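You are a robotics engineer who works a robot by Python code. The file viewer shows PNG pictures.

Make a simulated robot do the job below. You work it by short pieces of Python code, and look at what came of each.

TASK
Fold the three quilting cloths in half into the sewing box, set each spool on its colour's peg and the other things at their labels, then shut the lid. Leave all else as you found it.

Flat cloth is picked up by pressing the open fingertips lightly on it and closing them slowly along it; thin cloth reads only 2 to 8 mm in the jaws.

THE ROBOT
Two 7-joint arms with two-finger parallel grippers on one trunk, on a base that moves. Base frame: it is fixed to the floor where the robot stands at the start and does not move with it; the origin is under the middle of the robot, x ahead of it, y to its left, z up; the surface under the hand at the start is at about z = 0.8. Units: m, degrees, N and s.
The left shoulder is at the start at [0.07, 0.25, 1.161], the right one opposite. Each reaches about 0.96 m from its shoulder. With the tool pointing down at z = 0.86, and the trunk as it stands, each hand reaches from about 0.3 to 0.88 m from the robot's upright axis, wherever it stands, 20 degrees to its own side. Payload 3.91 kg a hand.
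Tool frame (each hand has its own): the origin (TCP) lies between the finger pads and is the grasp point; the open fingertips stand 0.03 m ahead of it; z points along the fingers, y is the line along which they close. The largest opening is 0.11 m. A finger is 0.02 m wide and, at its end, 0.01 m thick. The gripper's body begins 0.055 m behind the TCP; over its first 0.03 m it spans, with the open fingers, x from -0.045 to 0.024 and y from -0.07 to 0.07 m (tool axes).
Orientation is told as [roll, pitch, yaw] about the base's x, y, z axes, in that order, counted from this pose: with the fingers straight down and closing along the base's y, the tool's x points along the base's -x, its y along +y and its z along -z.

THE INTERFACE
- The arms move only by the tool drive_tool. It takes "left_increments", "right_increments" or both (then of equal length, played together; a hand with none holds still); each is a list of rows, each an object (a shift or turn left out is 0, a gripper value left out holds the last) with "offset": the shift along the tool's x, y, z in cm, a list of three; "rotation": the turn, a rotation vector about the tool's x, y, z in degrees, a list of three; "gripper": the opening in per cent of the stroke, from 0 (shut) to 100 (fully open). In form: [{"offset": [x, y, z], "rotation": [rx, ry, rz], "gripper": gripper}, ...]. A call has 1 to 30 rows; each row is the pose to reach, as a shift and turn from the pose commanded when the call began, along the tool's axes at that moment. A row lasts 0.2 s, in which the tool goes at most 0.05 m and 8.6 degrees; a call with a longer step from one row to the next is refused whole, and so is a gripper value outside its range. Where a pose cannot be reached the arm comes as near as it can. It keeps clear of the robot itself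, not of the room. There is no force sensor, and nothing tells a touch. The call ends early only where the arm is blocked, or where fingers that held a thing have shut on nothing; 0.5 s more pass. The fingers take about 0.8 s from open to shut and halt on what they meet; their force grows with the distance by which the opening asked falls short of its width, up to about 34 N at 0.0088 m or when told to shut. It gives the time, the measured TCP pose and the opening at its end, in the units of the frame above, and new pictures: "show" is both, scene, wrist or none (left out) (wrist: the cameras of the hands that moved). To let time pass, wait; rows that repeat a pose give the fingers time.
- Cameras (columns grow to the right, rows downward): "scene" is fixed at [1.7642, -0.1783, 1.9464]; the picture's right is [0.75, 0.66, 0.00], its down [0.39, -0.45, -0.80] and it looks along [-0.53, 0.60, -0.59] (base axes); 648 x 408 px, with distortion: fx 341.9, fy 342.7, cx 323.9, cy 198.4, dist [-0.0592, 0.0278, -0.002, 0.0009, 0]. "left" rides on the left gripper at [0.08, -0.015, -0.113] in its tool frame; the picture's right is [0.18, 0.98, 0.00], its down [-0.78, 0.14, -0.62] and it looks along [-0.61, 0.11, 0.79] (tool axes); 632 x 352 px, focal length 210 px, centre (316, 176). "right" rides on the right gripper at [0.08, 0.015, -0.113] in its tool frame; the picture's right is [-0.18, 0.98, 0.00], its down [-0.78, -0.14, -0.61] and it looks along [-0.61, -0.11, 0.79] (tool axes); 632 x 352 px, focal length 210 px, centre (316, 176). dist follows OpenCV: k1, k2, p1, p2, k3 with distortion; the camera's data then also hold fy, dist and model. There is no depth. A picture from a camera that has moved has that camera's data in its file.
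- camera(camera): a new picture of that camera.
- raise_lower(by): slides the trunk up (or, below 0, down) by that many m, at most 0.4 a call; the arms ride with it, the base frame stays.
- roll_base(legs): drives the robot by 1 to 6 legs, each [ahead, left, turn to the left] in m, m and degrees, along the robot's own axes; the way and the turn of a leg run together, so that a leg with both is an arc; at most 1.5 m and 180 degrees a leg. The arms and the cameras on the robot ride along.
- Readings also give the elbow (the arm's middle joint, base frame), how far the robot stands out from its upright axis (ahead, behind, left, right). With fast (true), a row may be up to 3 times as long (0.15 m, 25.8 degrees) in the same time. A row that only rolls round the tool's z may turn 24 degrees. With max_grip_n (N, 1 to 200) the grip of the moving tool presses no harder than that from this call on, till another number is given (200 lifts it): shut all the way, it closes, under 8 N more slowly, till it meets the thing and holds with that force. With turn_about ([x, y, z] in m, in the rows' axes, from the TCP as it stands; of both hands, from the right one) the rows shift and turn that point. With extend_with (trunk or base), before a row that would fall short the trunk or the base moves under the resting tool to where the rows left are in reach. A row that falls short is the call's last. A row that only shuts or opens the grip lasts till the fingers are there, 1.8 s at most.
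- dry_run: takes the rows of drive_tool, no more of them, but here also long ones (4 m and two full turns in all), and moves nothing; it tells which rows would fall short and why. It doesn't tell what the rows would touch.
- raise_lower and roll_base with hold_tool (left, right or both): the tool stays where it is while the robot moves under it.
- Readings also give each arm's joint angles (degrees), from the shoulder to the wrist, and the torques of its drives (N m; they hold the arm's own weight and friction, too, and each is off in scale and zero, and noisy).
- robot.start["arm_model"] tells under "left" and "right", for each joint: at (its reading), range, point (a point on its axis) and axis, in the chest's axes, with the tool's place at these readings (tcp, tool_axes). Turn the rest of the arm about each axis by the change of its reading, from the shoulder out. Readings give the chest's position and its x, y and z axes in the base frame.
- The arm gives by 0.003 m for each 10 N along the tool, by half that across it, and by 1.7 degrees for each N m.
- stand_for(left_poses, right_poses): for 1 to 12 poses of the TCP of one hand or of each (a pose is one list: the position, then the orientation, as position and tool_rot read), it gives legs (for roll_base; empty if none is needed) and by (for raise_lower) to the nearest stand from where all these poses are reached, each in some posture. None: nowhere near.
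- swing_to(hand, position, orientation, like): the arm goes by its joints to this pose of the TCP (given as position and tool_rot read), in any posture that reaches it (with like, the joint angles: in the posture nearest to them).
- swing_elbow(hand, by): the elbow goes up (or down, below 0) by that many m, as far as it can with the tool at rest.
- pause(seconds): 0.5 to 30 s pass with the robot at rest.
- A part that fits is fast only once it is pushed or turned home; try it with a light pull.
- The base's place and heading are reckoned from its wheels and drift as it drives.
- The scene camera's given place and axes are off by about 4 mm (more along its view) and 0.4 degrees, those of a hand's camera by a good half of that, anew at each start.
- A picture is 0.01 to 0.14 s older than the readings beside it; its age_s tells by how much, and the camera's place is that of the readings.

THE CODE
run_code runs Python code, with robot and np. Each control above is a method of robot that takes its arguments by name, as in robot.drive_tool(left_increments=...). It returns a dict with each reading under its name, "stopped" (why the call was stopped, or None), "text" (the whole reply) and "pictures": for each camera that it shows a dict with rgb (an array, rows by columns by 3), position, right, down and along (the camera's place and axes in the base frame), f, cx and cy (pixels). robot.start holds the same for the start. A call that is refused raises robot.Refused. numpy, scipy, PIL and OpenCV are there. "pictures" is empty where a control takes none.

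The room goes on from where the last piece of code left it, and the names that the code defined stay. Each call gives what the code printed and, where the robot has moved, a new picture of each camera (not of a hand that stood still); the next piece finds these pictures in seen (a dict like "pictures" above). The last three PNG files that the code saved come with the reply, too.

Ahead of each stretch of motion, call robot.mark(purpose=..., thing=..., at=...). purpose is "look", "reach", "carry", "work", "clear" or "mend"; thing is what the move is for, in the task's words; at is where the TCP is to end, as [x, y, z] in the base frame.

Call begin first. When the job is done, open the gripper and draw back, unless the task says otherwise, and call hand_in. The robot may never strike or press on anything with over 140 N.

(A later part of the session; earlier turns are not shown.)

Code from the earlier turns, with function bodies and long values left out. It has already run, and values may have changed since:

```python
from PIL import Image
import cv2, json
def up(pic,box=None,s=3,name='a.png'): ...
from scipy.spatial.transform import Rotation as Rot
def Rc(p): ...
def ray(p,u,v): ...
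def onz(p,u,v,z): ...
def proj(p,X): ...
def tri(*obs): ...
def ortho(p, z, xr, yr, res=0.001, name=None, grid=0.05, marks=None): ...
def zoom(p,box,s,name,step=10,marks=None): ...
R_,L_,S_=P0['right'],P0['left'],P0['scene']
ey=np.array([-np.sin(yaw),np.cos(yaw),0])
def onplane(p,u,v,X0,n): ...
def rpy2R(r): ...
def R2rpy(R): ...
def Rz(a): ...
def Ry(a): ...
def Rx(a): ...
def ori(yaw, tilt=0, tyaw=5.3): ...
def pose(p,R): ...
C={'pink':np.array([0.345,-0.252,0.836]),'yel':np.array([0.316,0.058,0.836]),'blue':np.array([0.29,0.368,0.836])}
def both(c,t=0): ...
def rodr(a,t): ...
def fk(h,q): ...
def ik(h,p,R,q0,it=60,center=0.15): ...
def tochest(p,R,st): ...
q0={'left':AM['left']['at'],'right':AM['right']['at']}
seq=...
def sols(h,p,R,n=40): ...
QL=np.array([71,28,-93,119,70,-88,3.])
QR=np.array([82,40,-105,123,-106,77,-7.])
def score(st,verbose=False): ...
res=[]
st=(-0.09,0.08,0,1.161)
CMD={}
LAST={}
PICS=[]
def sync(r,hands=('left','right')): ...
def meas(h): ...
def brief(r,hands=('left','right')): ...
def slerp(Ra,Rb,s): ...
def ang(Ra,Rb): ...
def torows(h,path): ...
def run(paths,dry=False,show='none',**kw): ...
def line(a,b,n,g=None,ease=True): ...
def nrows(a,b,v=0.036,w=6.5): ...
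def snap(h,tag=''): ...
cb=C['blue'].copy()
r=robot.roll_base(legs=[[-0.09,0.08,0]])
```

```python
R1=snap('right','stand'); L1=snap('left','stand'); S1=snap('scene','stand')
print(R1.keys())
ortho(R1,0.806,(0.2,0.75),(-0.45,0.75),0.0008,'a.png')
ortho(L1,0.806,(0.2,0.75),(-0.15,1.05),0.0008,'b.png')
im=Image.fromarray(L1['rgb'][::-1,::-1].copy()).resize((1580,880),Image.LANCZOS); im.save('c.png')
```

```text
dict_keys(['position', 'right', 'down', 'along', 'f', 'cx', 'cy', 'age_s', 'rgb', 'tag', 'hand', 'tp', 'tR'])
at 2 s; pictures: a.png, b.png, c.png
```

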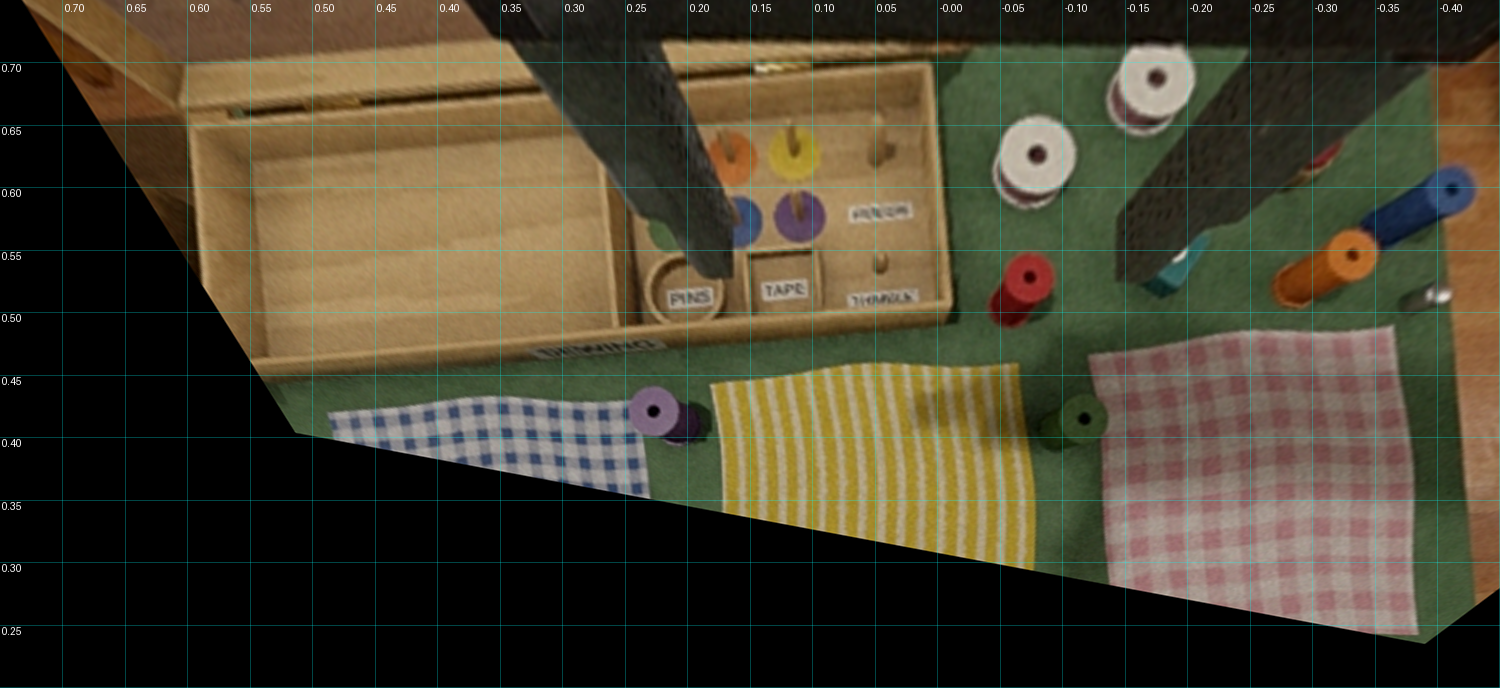

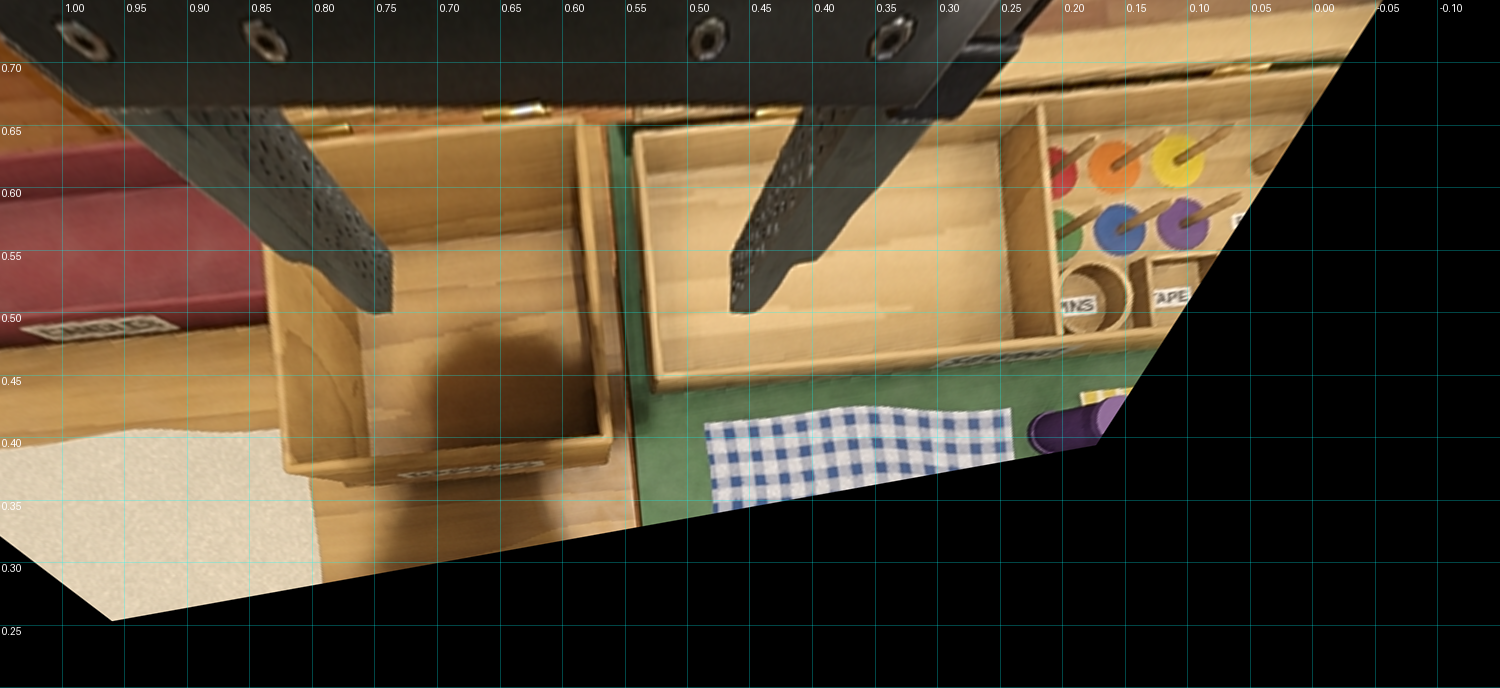

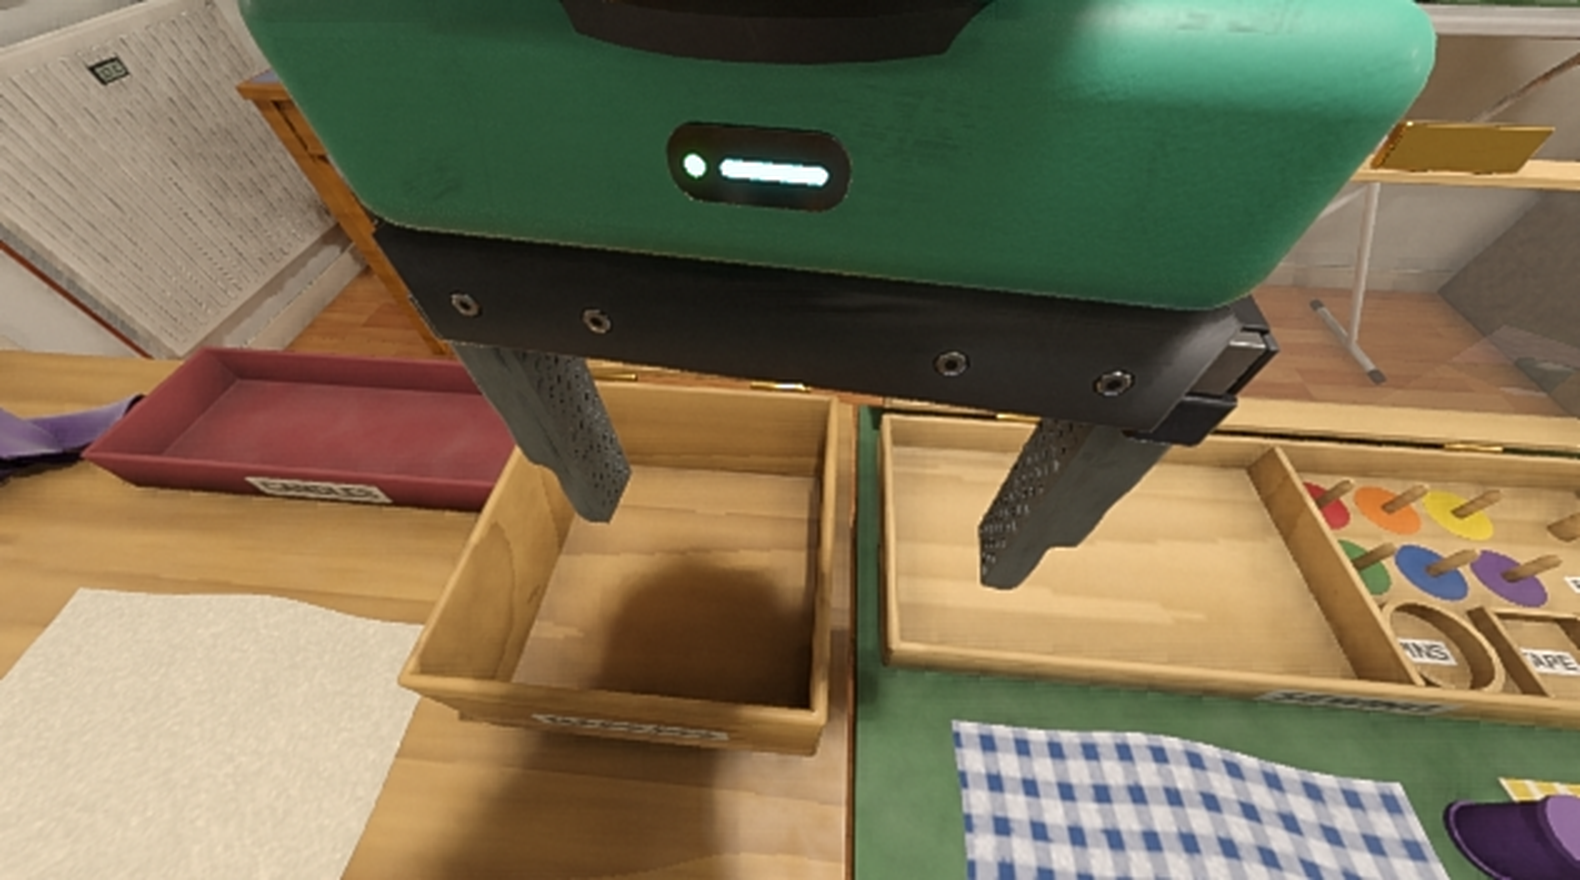

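```python
def axes(yaw): a=np.radians(yaw); return np.array([np.cos(a),np.sin(a),0]),np.array([-np.sin(a),np.cos(a),0])
cb=np.array([0.292,0.363,0.836]); ux,uy=axes(2.5); RC=ori(-87.5)
pl=cb+0.095*uy+[0,0,0.17]; pr=cb-0.095*uy+[0,0,0.17]
robot.mark(purpose='reach',thing='blue quilting cloth',at=[float(v) for v in cb+0.095*uy])
r=robot.swing_to(hand='left',position=[float(v) for v in pl],orientation=[float(v) for v in R2rpy(RC)],like=[85,84,-79,134,95,-95,-36]); sync(r); brief(r)
L2=snap('left','over blue')
b=(pr,RC); path=line(CMD['right'],b,nrows(CMD['right'],b),g=(100,52))
run({'right':path},dry=True)
```

```text
t 7.3 stopped None
  left [0.2876 0.4579 1.0059] [0.1, 0.1, -87.6] w 0.11 err mm [0. 0. 0.] q [ 80.  85. -73. 135.  94. -96. -37.]
  right [0.4126 0.0422 1.0924] [0.2, 0.0, -0.2] w 0.11 err mm [0. 0. 0.] q [101.  25. -85. 106. -77.  96. -97.]
every row is in reach
at 7 s; pictures: scene, left
```

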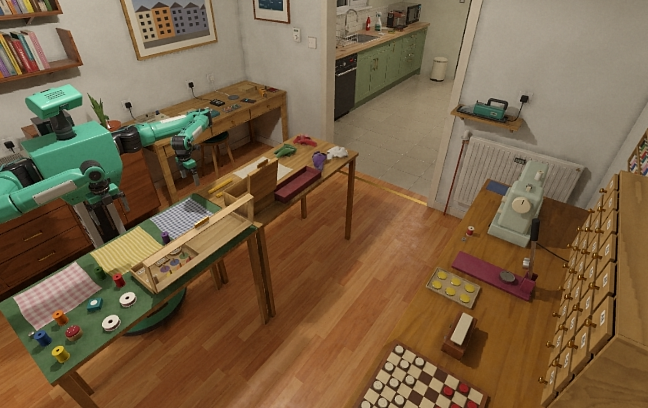

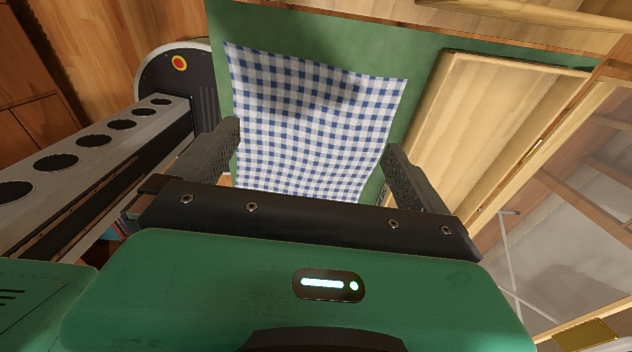

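```python
pl=cb+0.095*uy+[0,0,0.10]; pr=cb-0.095*uy+[0,0,0.10]
n=14
robot.mark(purpose='reach',thing='blue quilting cloth',at=[float(v) for v in cb-0.095*uy])
paths={'right':line(CMD['right'],(pr,RC),n,g=(100,52)),'left':line(CMD['left'],(pl,RC),n,g=(100,52))}
r=run(paths,dry=True)
if 'every row' in r['text']:
    r=run(paths); L3=snap('left','blue low'); R3=snap('right','blue low')
    ortho(L3,0.806,(0.1,0.7),(0.0,0.65),0.0006,'a.png'); ortho(R3,0.806,(0.1,0.7),(-0.2,0.45),0.0006,'b.png'); ortho(L2,0.806,(0.1,0.7),(0.0,0.65),0.0006,'c.png')
```

```text
every row is in reach
t 11.2 stopped None
  right [0.2957 0.2677 0.9369] [0.1, -0.2, -87.4] w 0.057 err mm [-0.4 -0.4  0.9] q [ 94.  -9. -98.  98. -88.  81.  13.]
  left [0.2878 0.4578 0.9364] [-0.4, -0.1, -87.5] w 0.057 err mm [-0.1 -0.1  0.4] q [ 72.  85. -78. 135.  85. -87. -38.]
at 11 s; pictures: scene, right, left, a.png, b.png, c.png
```

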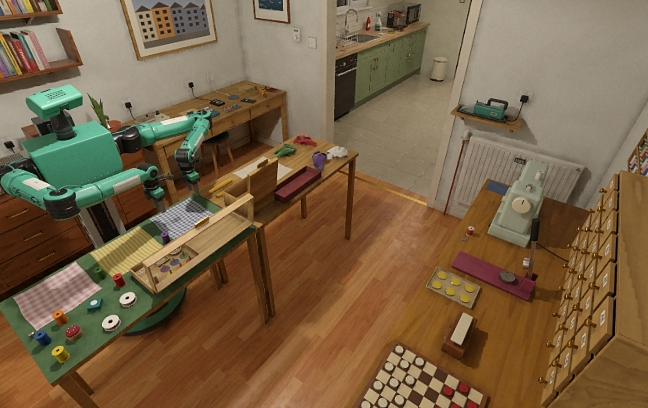

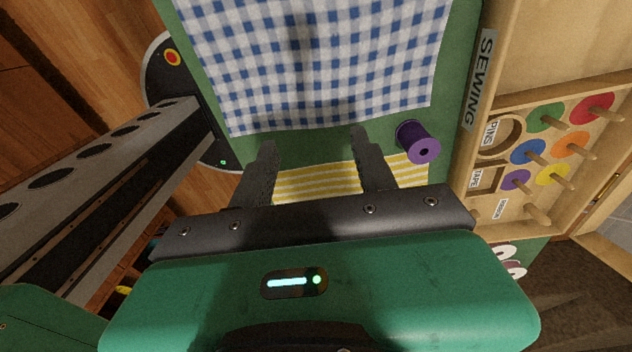

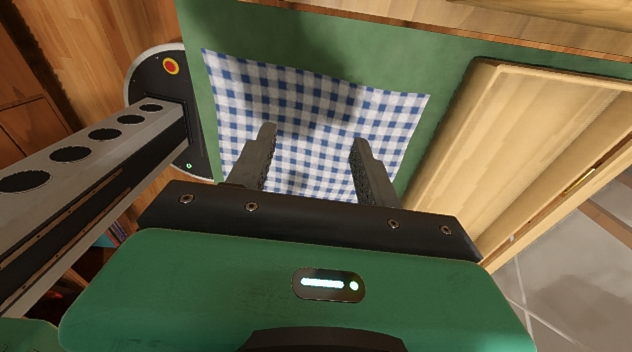

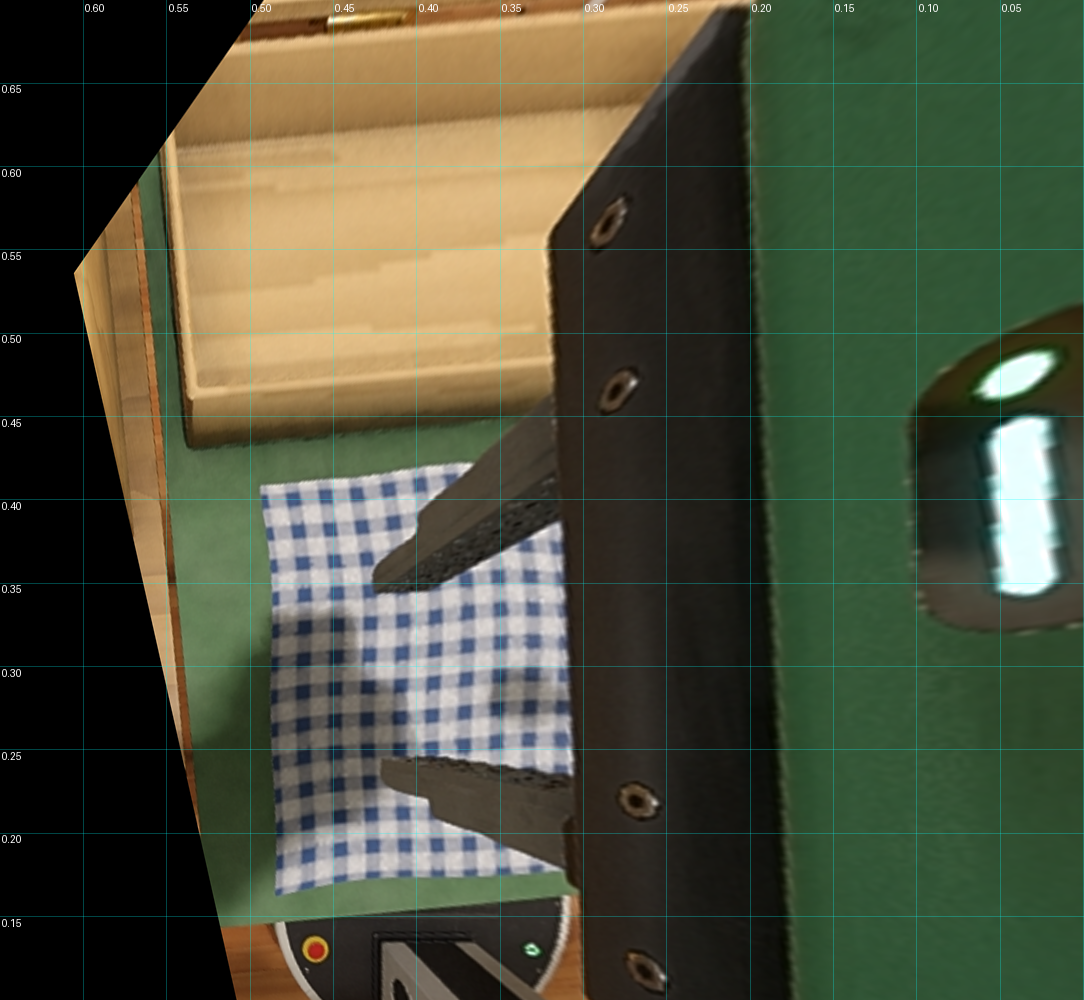

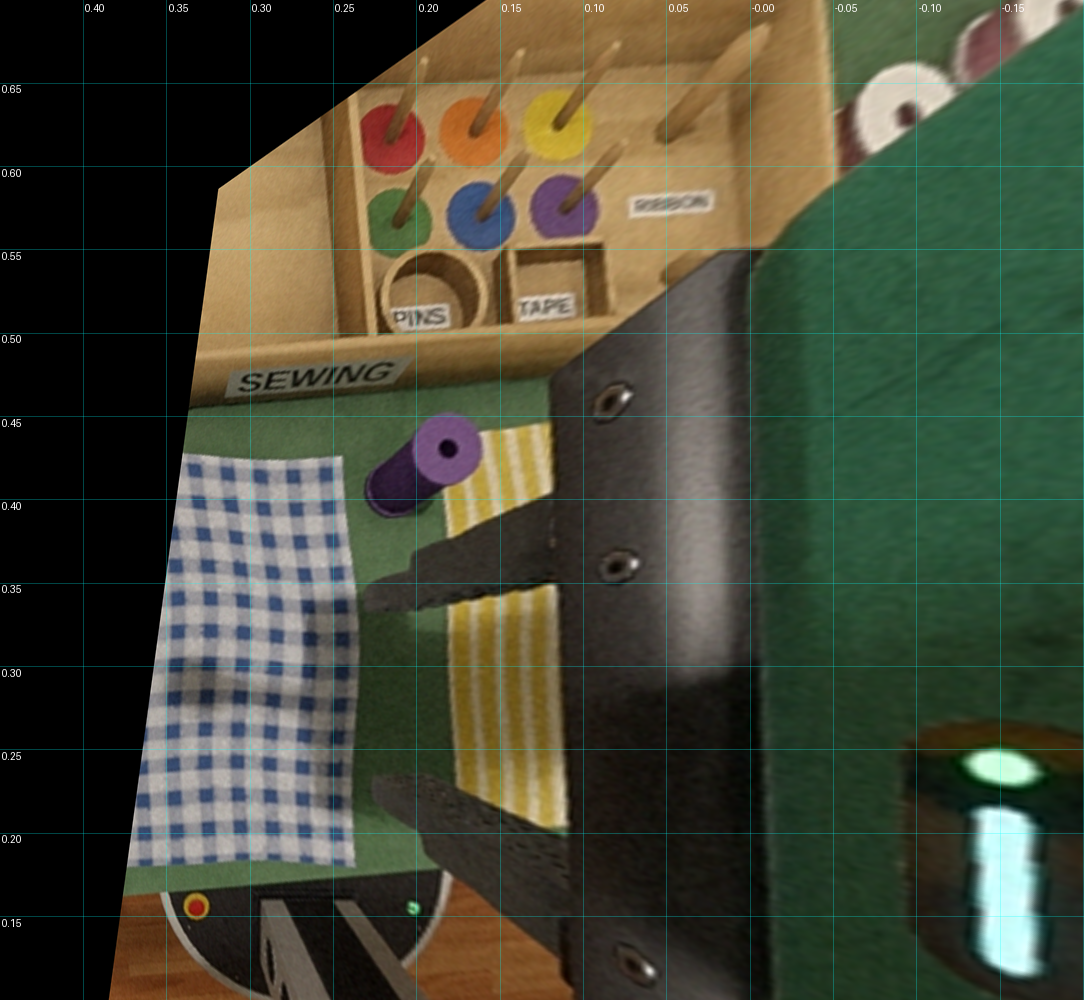

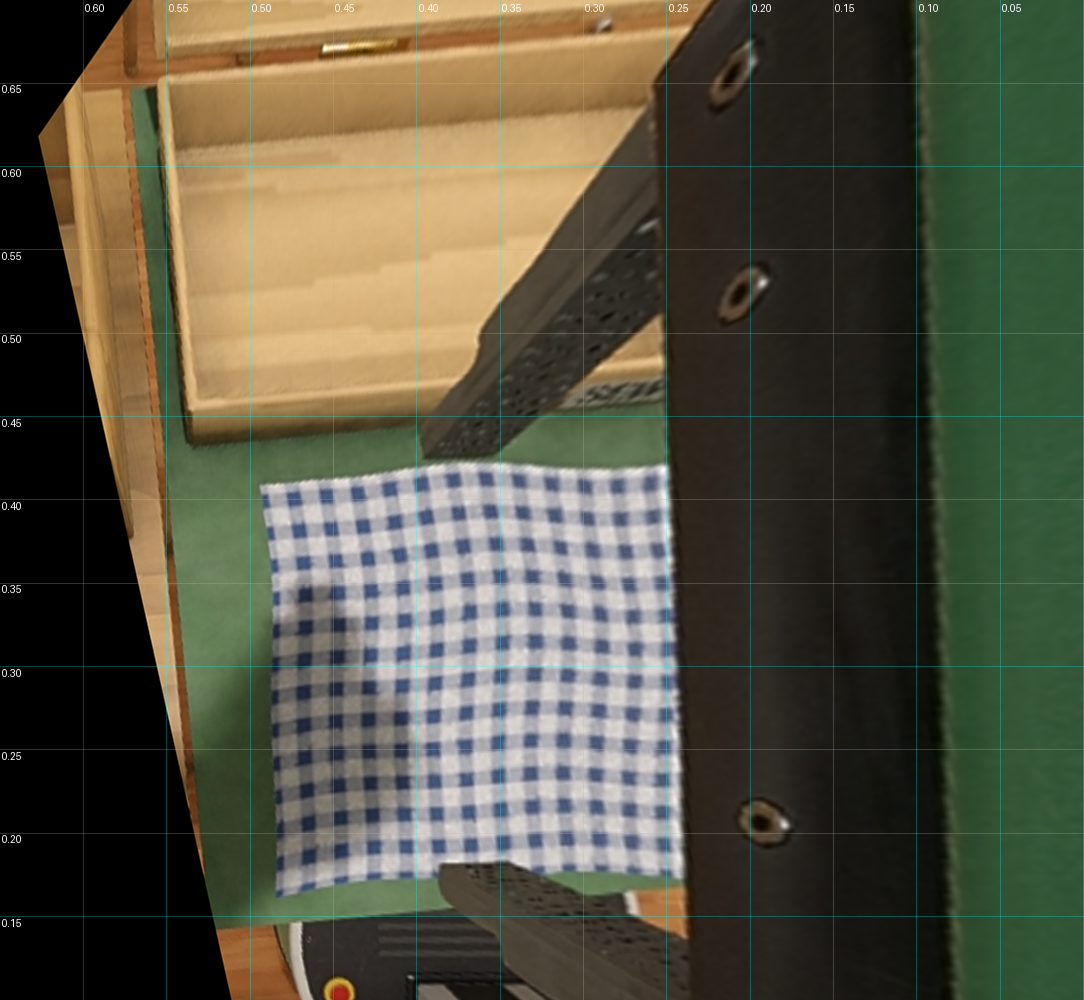

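```python
def fing(p,w):
    T=[]
    for sy in (-1,1):
        for x in (-0.01,0.01):
            for y in (w/2,w/2+0.01):
                T.append([x,sy*y,0.03])
        T.append([0.01,sy*w/2,0]);T.append([-0.01,sy*w/2,0])
    return proj(p,np.array(T)@p['tR'].T+p['tp'])-0.5
zoom(L3,(230,100,410,200),8,'a.png',marks=fing(L3,0.057))
zoom(R3,(230,100,410,200),8,'b.png',marks=fing(R3,0.057))
for p in (L3,R3,L1,R1): print(p['tR'].T@(p['position']-p['tp']),'\n',Rc(p)@p['tR'])
```

```text
[ 0.0806 -0.0149 -0.1116] 
 [[ 0.1762  0.9843 -0.0007]
 [-0.7757  0.1383 -0.6158]
 [-0.606   0.109   0.7879]]
[ 0.0805  0.0141 -0.1133] 
 [[-0.1789  0.9838 -0.0014]
 [-0.7761 -0.142  -0.6145]
 [-0.6049 -0.1089  0.7888]]
[ 0.081  -0.0142 -0.1119] 
 [[ 0.1762  0.9844 -0.0001]
 [-0.7747  0.1386 -0.6169]
 [-0.6072  0.1087  0.7871]]
[ 0.0805  0.0145 -0.1134] 
 [[-0.1789  0.9839 -0.0013]
 [-0.7749 -0.1416 -0.616 ]
 [-0.6063 -0.1092  0.7877]]
at 11 s; pictures: a.png, b.png
```

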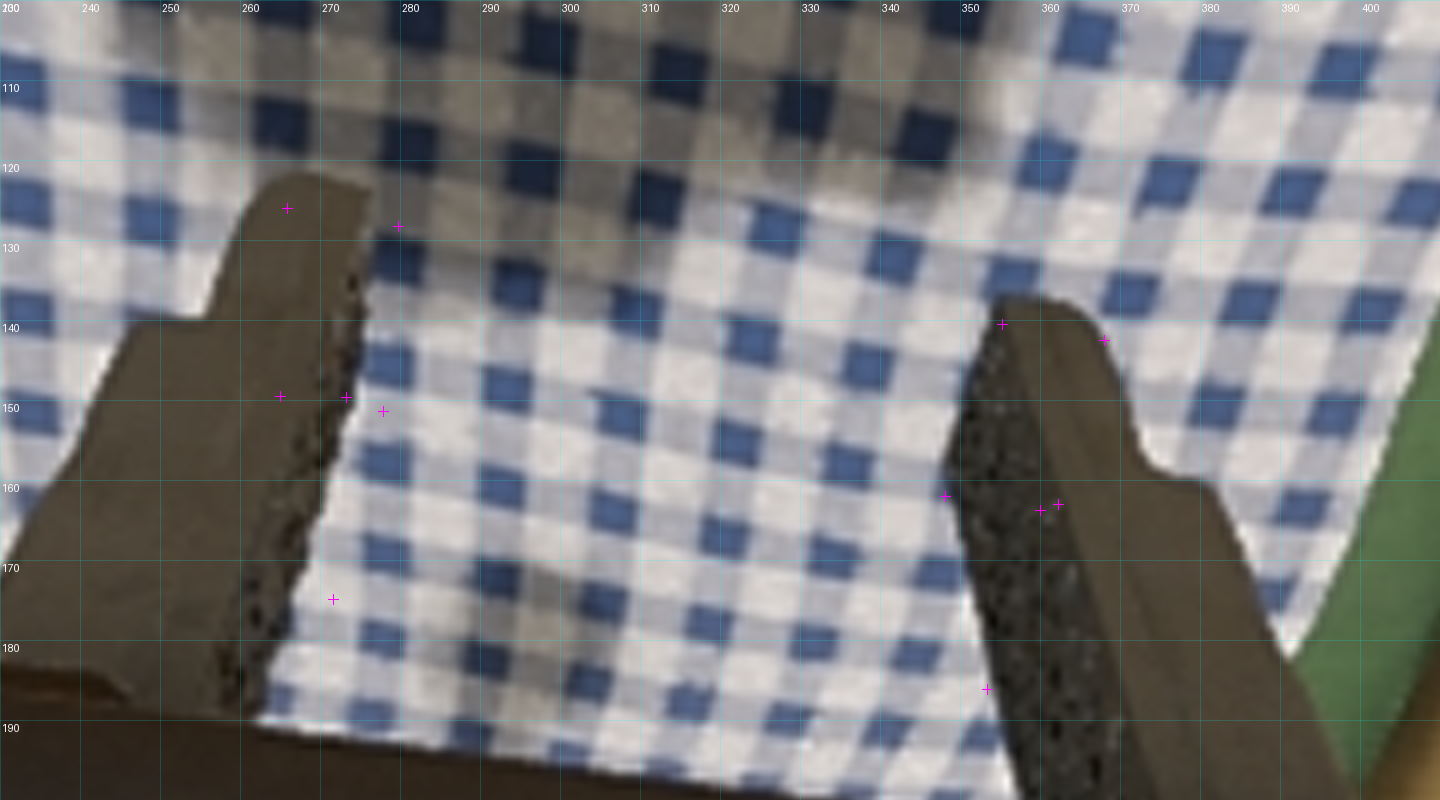

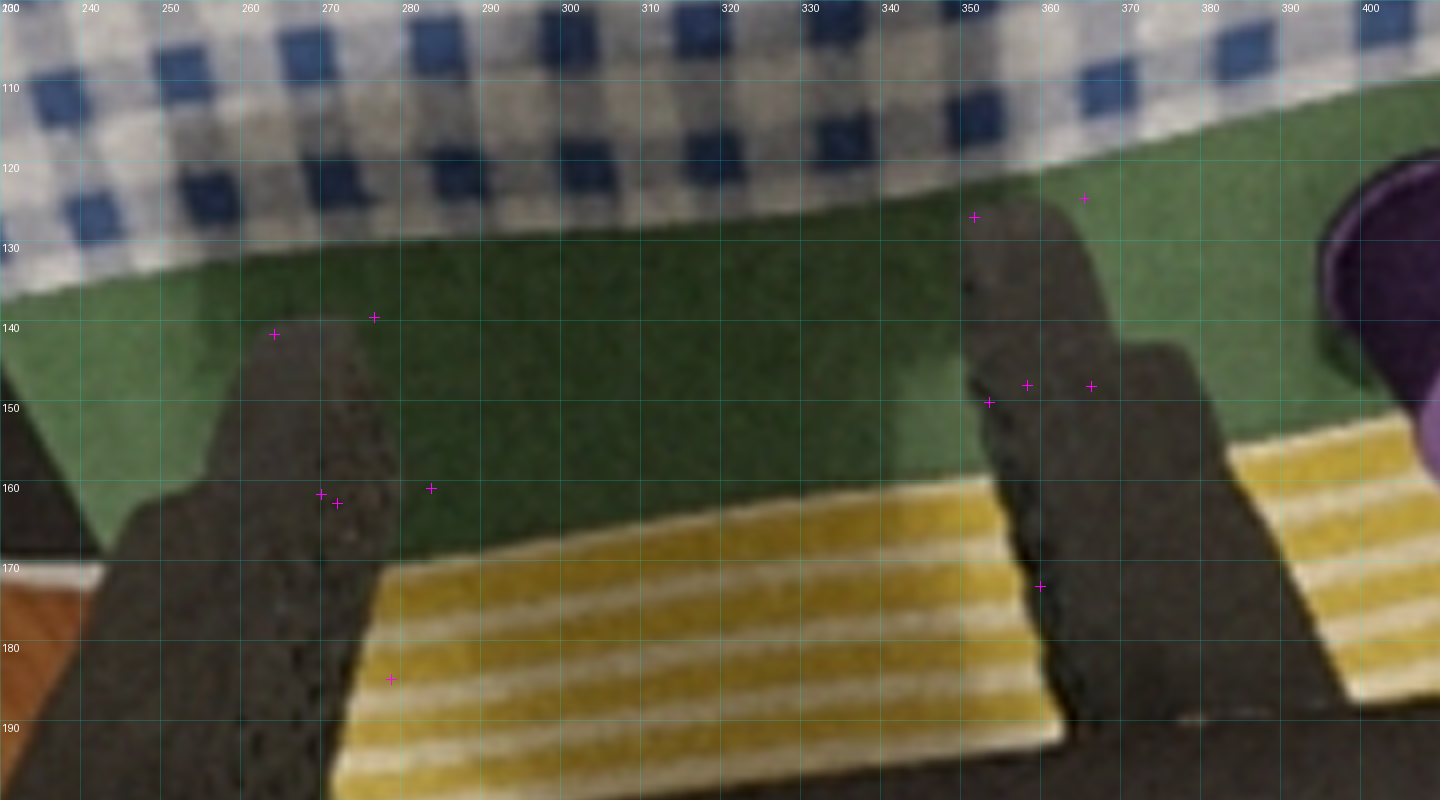

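```python
def snap(h,tag=''):
    r=robot.camera(camera=h); p=dict(r['pictures'][h]); p['tag']=tag; p['hand']=h
    if h!='scene':
        p['tp']=np.array(r[h+'_position']) if h+'_position' in r else meas(h)[0]; p['tR']=rpy2R(r[h+'_tool_rot']) if h+'_tool_rot' in r else meas(h)[1]
        p['cx']-=0.5; p['cy']-=0.5
    PICS.append(p); return p
for p in (L1,R1,L2,L3,R3,R_,L_):
    if p['cx']==316: p['cx']-=0.5; p['cy']-=0.5
def tq(): 
    for h in ('left','right'): print('  tq',h,LAST[h+'_joint torques'])
tq()
pl=np.array([0.292,0.458,0.840]); pr=np.array([0.3055,0.268,0.840])
r=run({'left':line(CMD['left'],(pl,RC),6),'right':line(CMD['right'],(pr,RC),6)}); tq()
L4=snap('left'); R4=snap('right')
up(L4,(130,40,500,230),4,'a.png'); up(R4,(130,40,500,230),4,'b.png')
```

```text
tq left [12.41, 3.63, 10.73, 1.33, -0.06, -0.08, 0.08]
  tq right [19.96, 0.68, 6.1, 1.29, 0.06, 0.33, -0.02]
t 12.9 stopped None
  left [0.2918 0.4578 0.8395] [-0.4, -0.1, -87.5] w 0.057 err mm [-0.2 -0.2 -0.5] q [ 65.  82. -88. 131.  72. -76. -36.]
  right [0.3053 0.2675 0.8406] [0.2, -0.2, -87.4] w 0.057 err mm [-0.2 -0.5  0.6] q [  86.  -10. -106.   93.  -95.   75.   12.]
  tq left [13.07, 5.07, 10.76, 2.69, -0.03, 0.03, 0.01]
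  tq right [19.55, -1.83, 5.47, 2.48, -0.05, 0.19, 0.0]
at 13 s; pictures: scene, right, left, a.png, b.png
```

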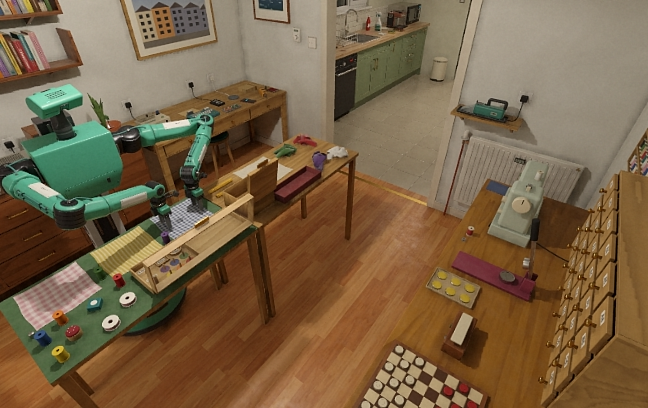

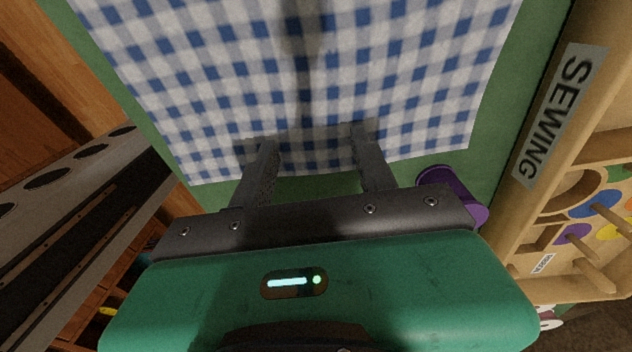

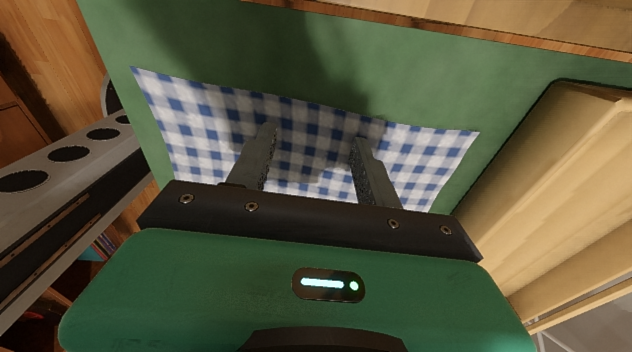

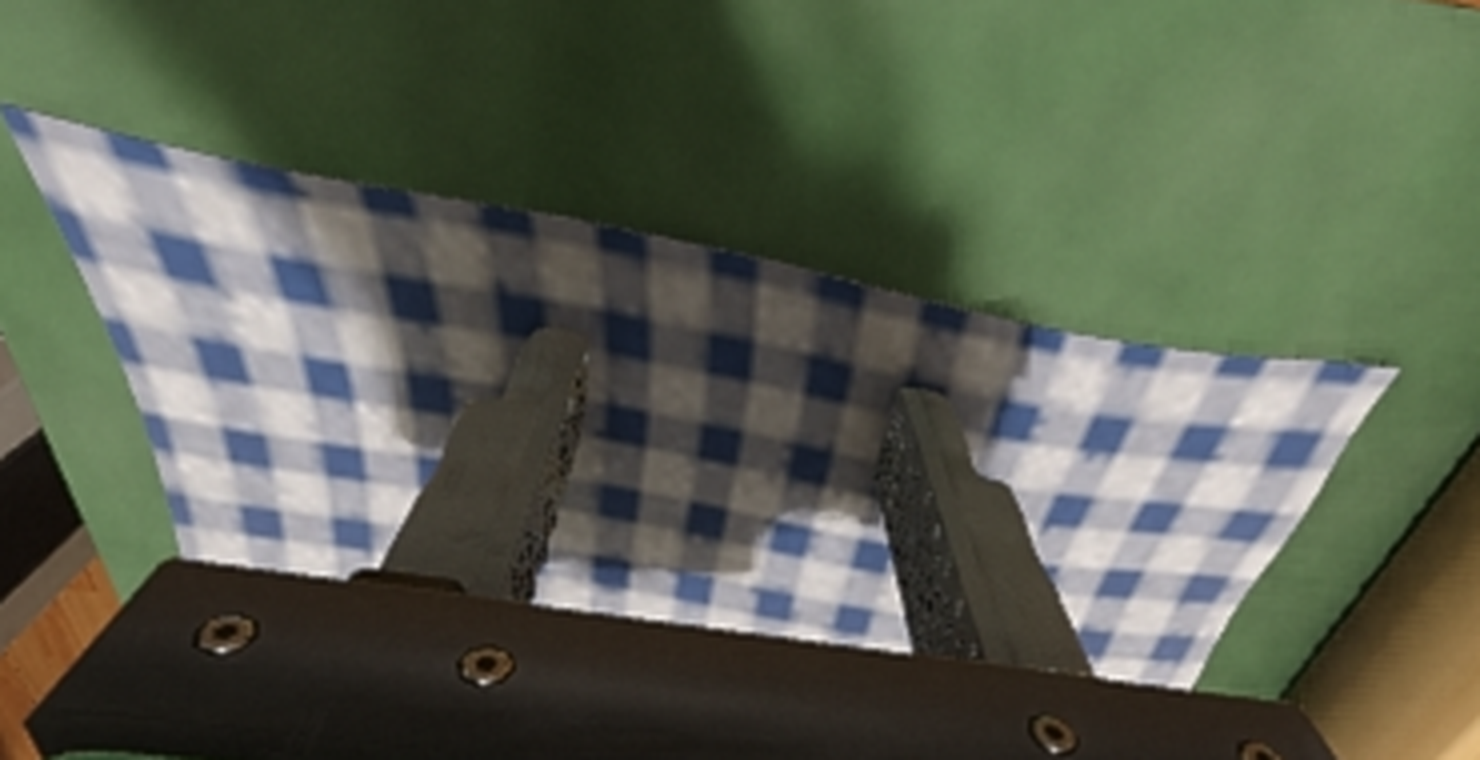

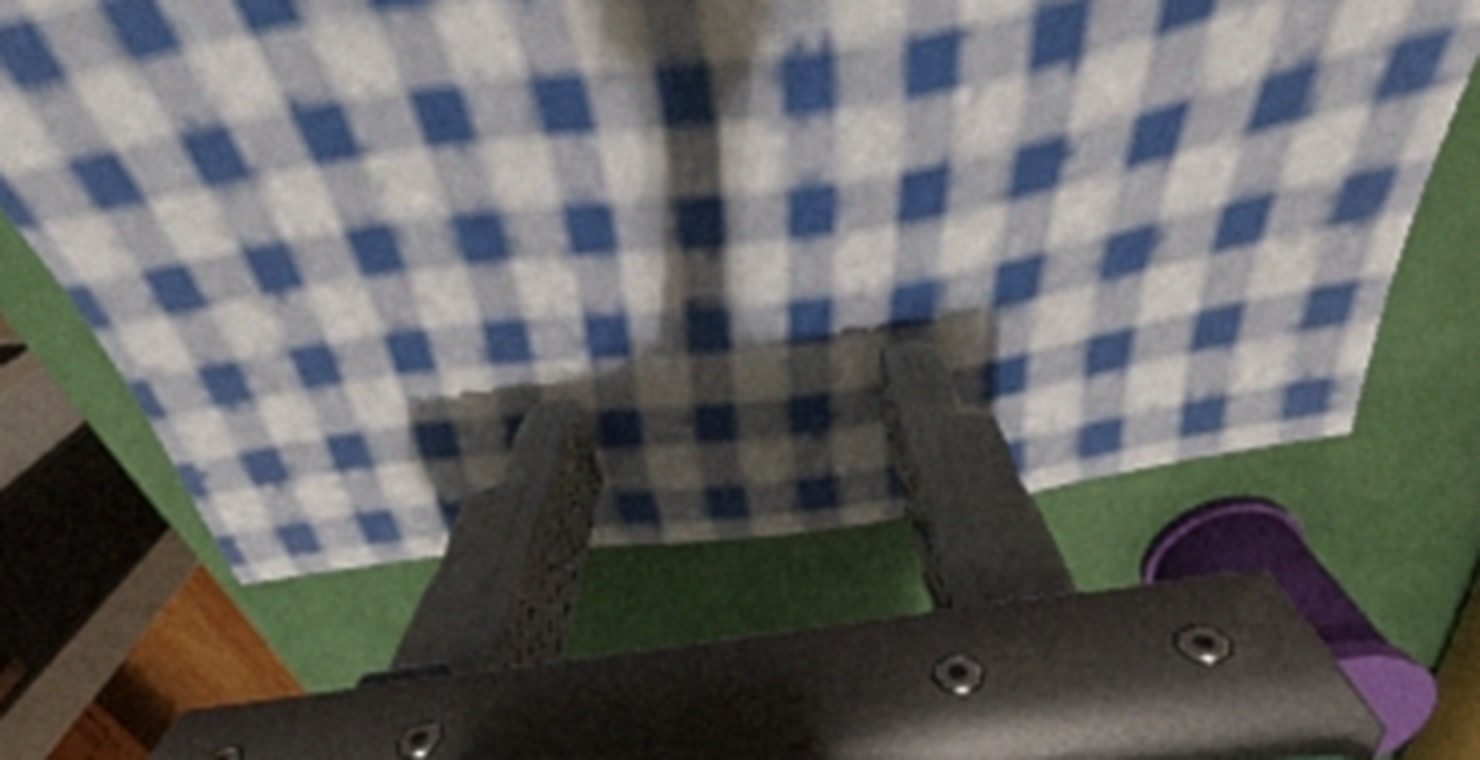

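```python
def omap(p,z,xr,yr,res=0.0005):
    return np.array(ortho(p,z,xr,yr,res,grid=0)).astype(np.float32).mean(2)
def sweep(pa,pb,xr,yr,zs=np.arange(0.795,0.82,0.0005)):
    sc=[]
    for z in zs:
        a=omap(pa,z,xr,yr);b=omap(pb,z,xr,yr)
        a=np.log(a+5);b=np.log(b+5)
        a=a-cv2.GaussianBlur(a,(0,0),12);b=b-cv2.GaussianBlur(b,(0,0),12)
        sc.append((a*b).sum()/np.sqrt((a*a).sum()*(b*b).sum()))
    i=int(np.argmax(sc)); return round(zs[i],4),round(float(sc[i]),2)
for pa,pb in ((L2,L4),(L3,L4),(L2,L3)):
    print('L',sweep(pa,pb,(0.16,0.21),(0.44,0.495)),sweep(pa,pb,(0.365,0.415),(0.44,0.495)))
print('R',sweep(R3,R4,(0.18,0.24),(0.27,0.34)),sweep(R3,R4,(0.36,0.43),(0.27,0.34)))
ortho(L4,0.806,(0.13,0.47),(0.33,0.55),0.0004,'a.png',grid=0.02,marks=[meas('left')[0]]); ortho(R4,0.806,(0.13,0.47),(0.18,0.40),0.0004,'b.png',grid=0.02,marks=[meas('right')[0]])
```

```text
L (np.float64(0.799), 0.94) (np.float64(0.8015), 0.94)
L (np.float64(0.7995), 0.93) (np.float64(0.8015), 0.97)
L (np.float64(0.7975), 0.96) (np.float64(0.801), 0.99)
R (np.float64(0.798), 0.96) (np.float64(0.8025), 0.76)
at 13 s; pictures: a.png, b.png
```

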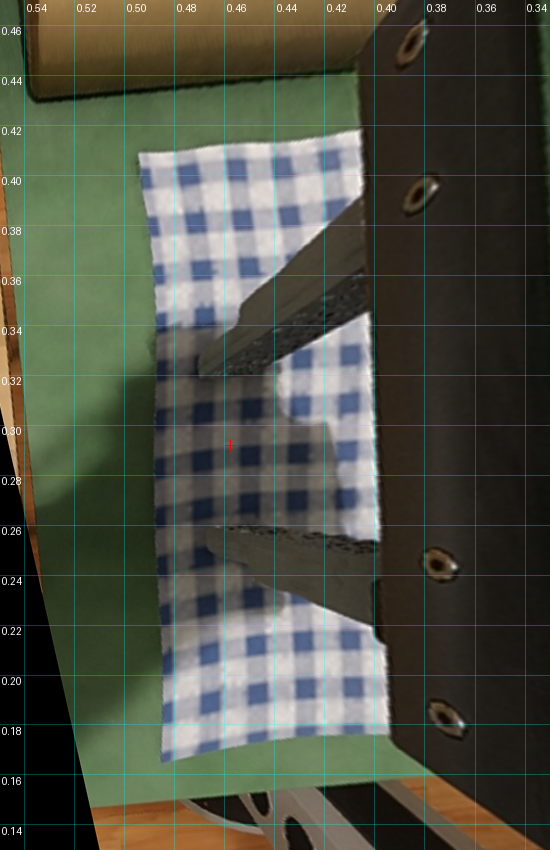

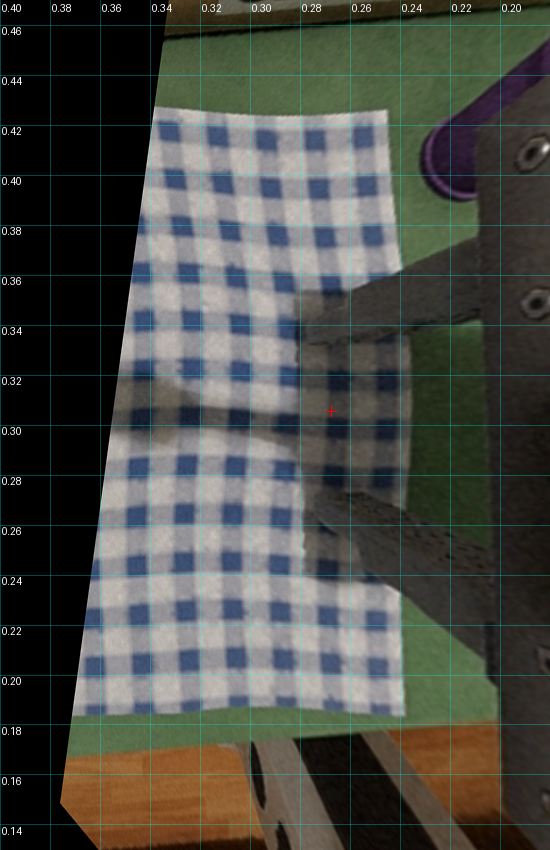

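```python
pl=np.array([0.293,0.458,0.829]); pr=np.array([0.306,0.268,0.829])
r=run({'left':line(CMD['left'],(pl,RC),3),'right':line(CMD['right'],(pr,RC),3)}); tq()
L5=snap('left'); R5=snap('right')
up(L5,(130,40,500,230),4,'a.png'); up(R5,(130,40,500,230),4,'b.png')
```

```text
t 13.9 stopped None
  left [0.2927 0.4573 0.8324] [0.1, 0.0, -87.4] w 0.0568 err mm [-0.3 -0.7  3.4] q [ 64.  81. -88. 130.  71. -75. -36.]
  right [0.3054 0.267  0.8329] [0.2, -0.3, -87.4] w 0.057 err mm [-0.6 -1.   3.9] q [  86.  -10. -107.   93.  -96.   74.   11.]
  tq left [10.51, 4.75, 7.54, 1.94, -0.17, 0.25, 0.05]
  tq right [17.29, -2.88, 3.63, 2.26, 0.18, -0.03, -0.06]
at 14 s; pictures: scene, right, left, a.png, b.png
```

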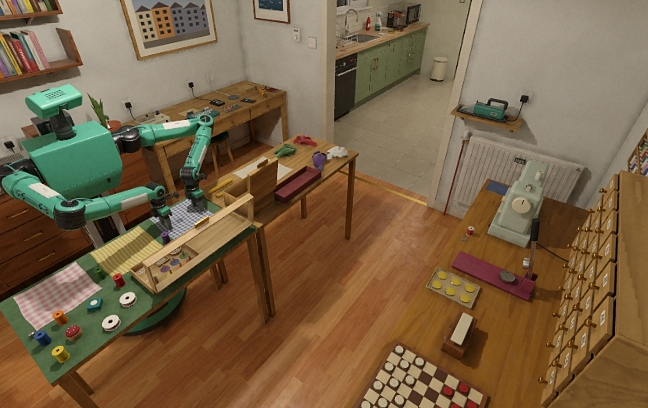

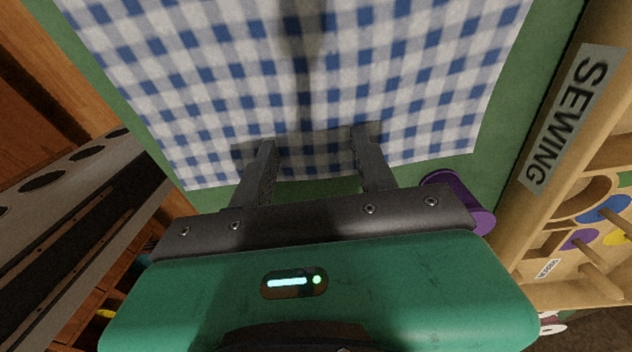

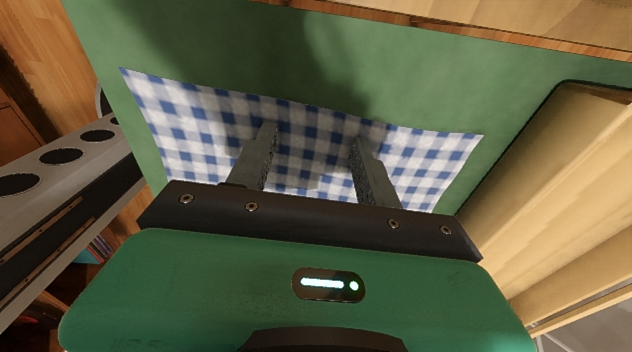

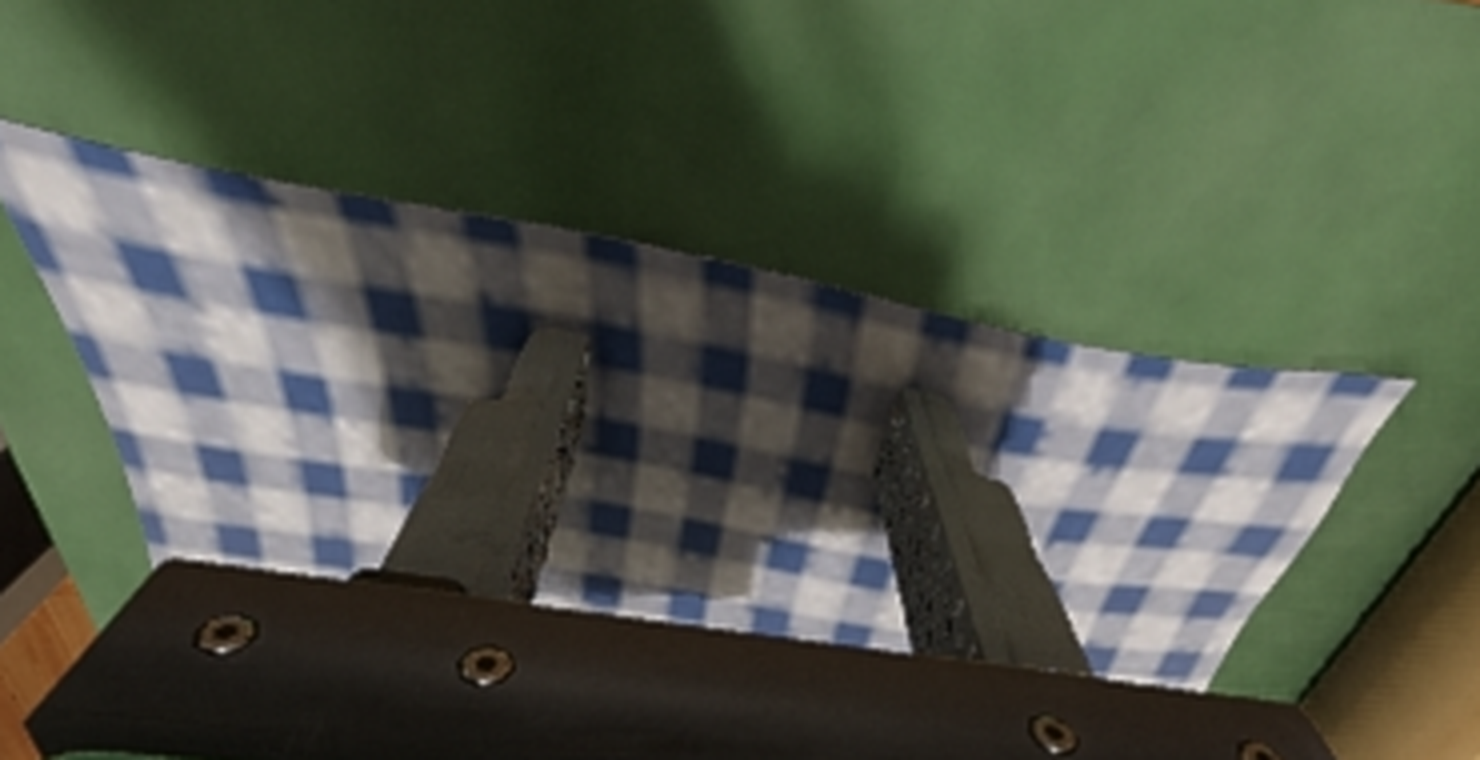

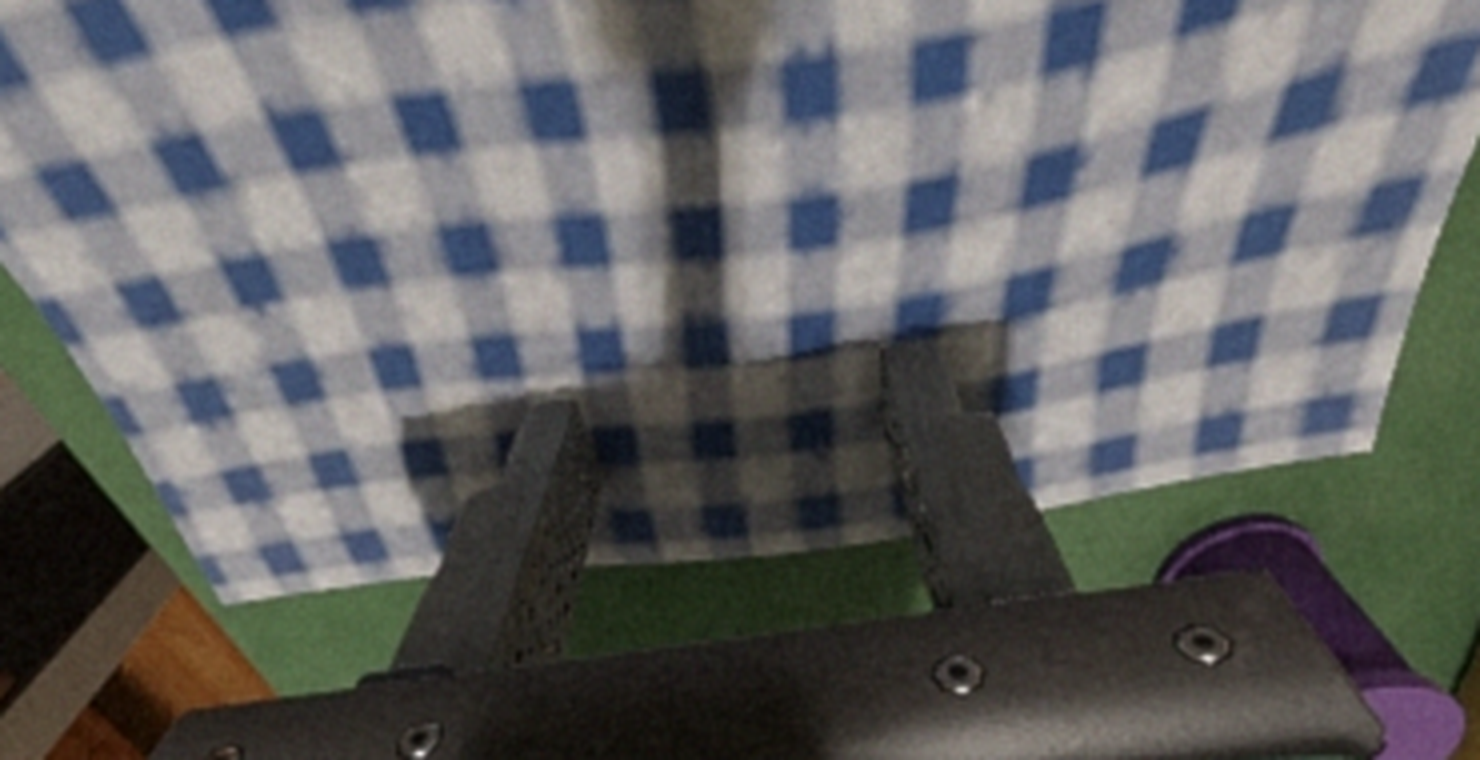

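```python
robot.mark(purpose='work',thing='blue quilting cloth',at=[0.299,0.363,0.831])
def pinch(dz=0.0018,g0=52,n=10):
    paths={}
    for h in ('left','right'):
        p,R=CMD[h]; paths[h]=[(p+[0,0,dz*min(1,i/2)],R,g0*(1-i/n)) for i in range(1,n+1)]+[(p+[0,0,dz],R,0)]
    return run(paths)
r=pinch(); tq()
L6=snap('left'); R6=snap('right')
up(L6,(130,20,500,230),4,'a.png'); up(R6,(130,20,500,230),4,'b.png'); up(snap('scene'),(110,150,280,270),7,'c.png')
```

```text
t 18.3 stopped None
  left [0.2932 0.4573 0.8324] [0.1, 0.1, -87.2] w 0.002 err mm [ 0.2 -0.7  1.6] q [ 64.  81. -88. 130.  71. -75. -35.]
  right [0.3054 0.2673 0.833 ] [0.0, 0.0, -87.3] w 0.002 err mm [-0.6 -0.7  2.2] q [  86.  -10. -107.   93.  -96.   74.   11.]
  tq left [11.4, 4.78, 9.06, 2.58, 0.13, -0.09, 0.01]
  tq right [18.44, -1.12, 4.25, 2.83, 0.28, 0.47, -0.04]
at 18 s; pictures: scene, right, left, a.png, b.png, c.png
```

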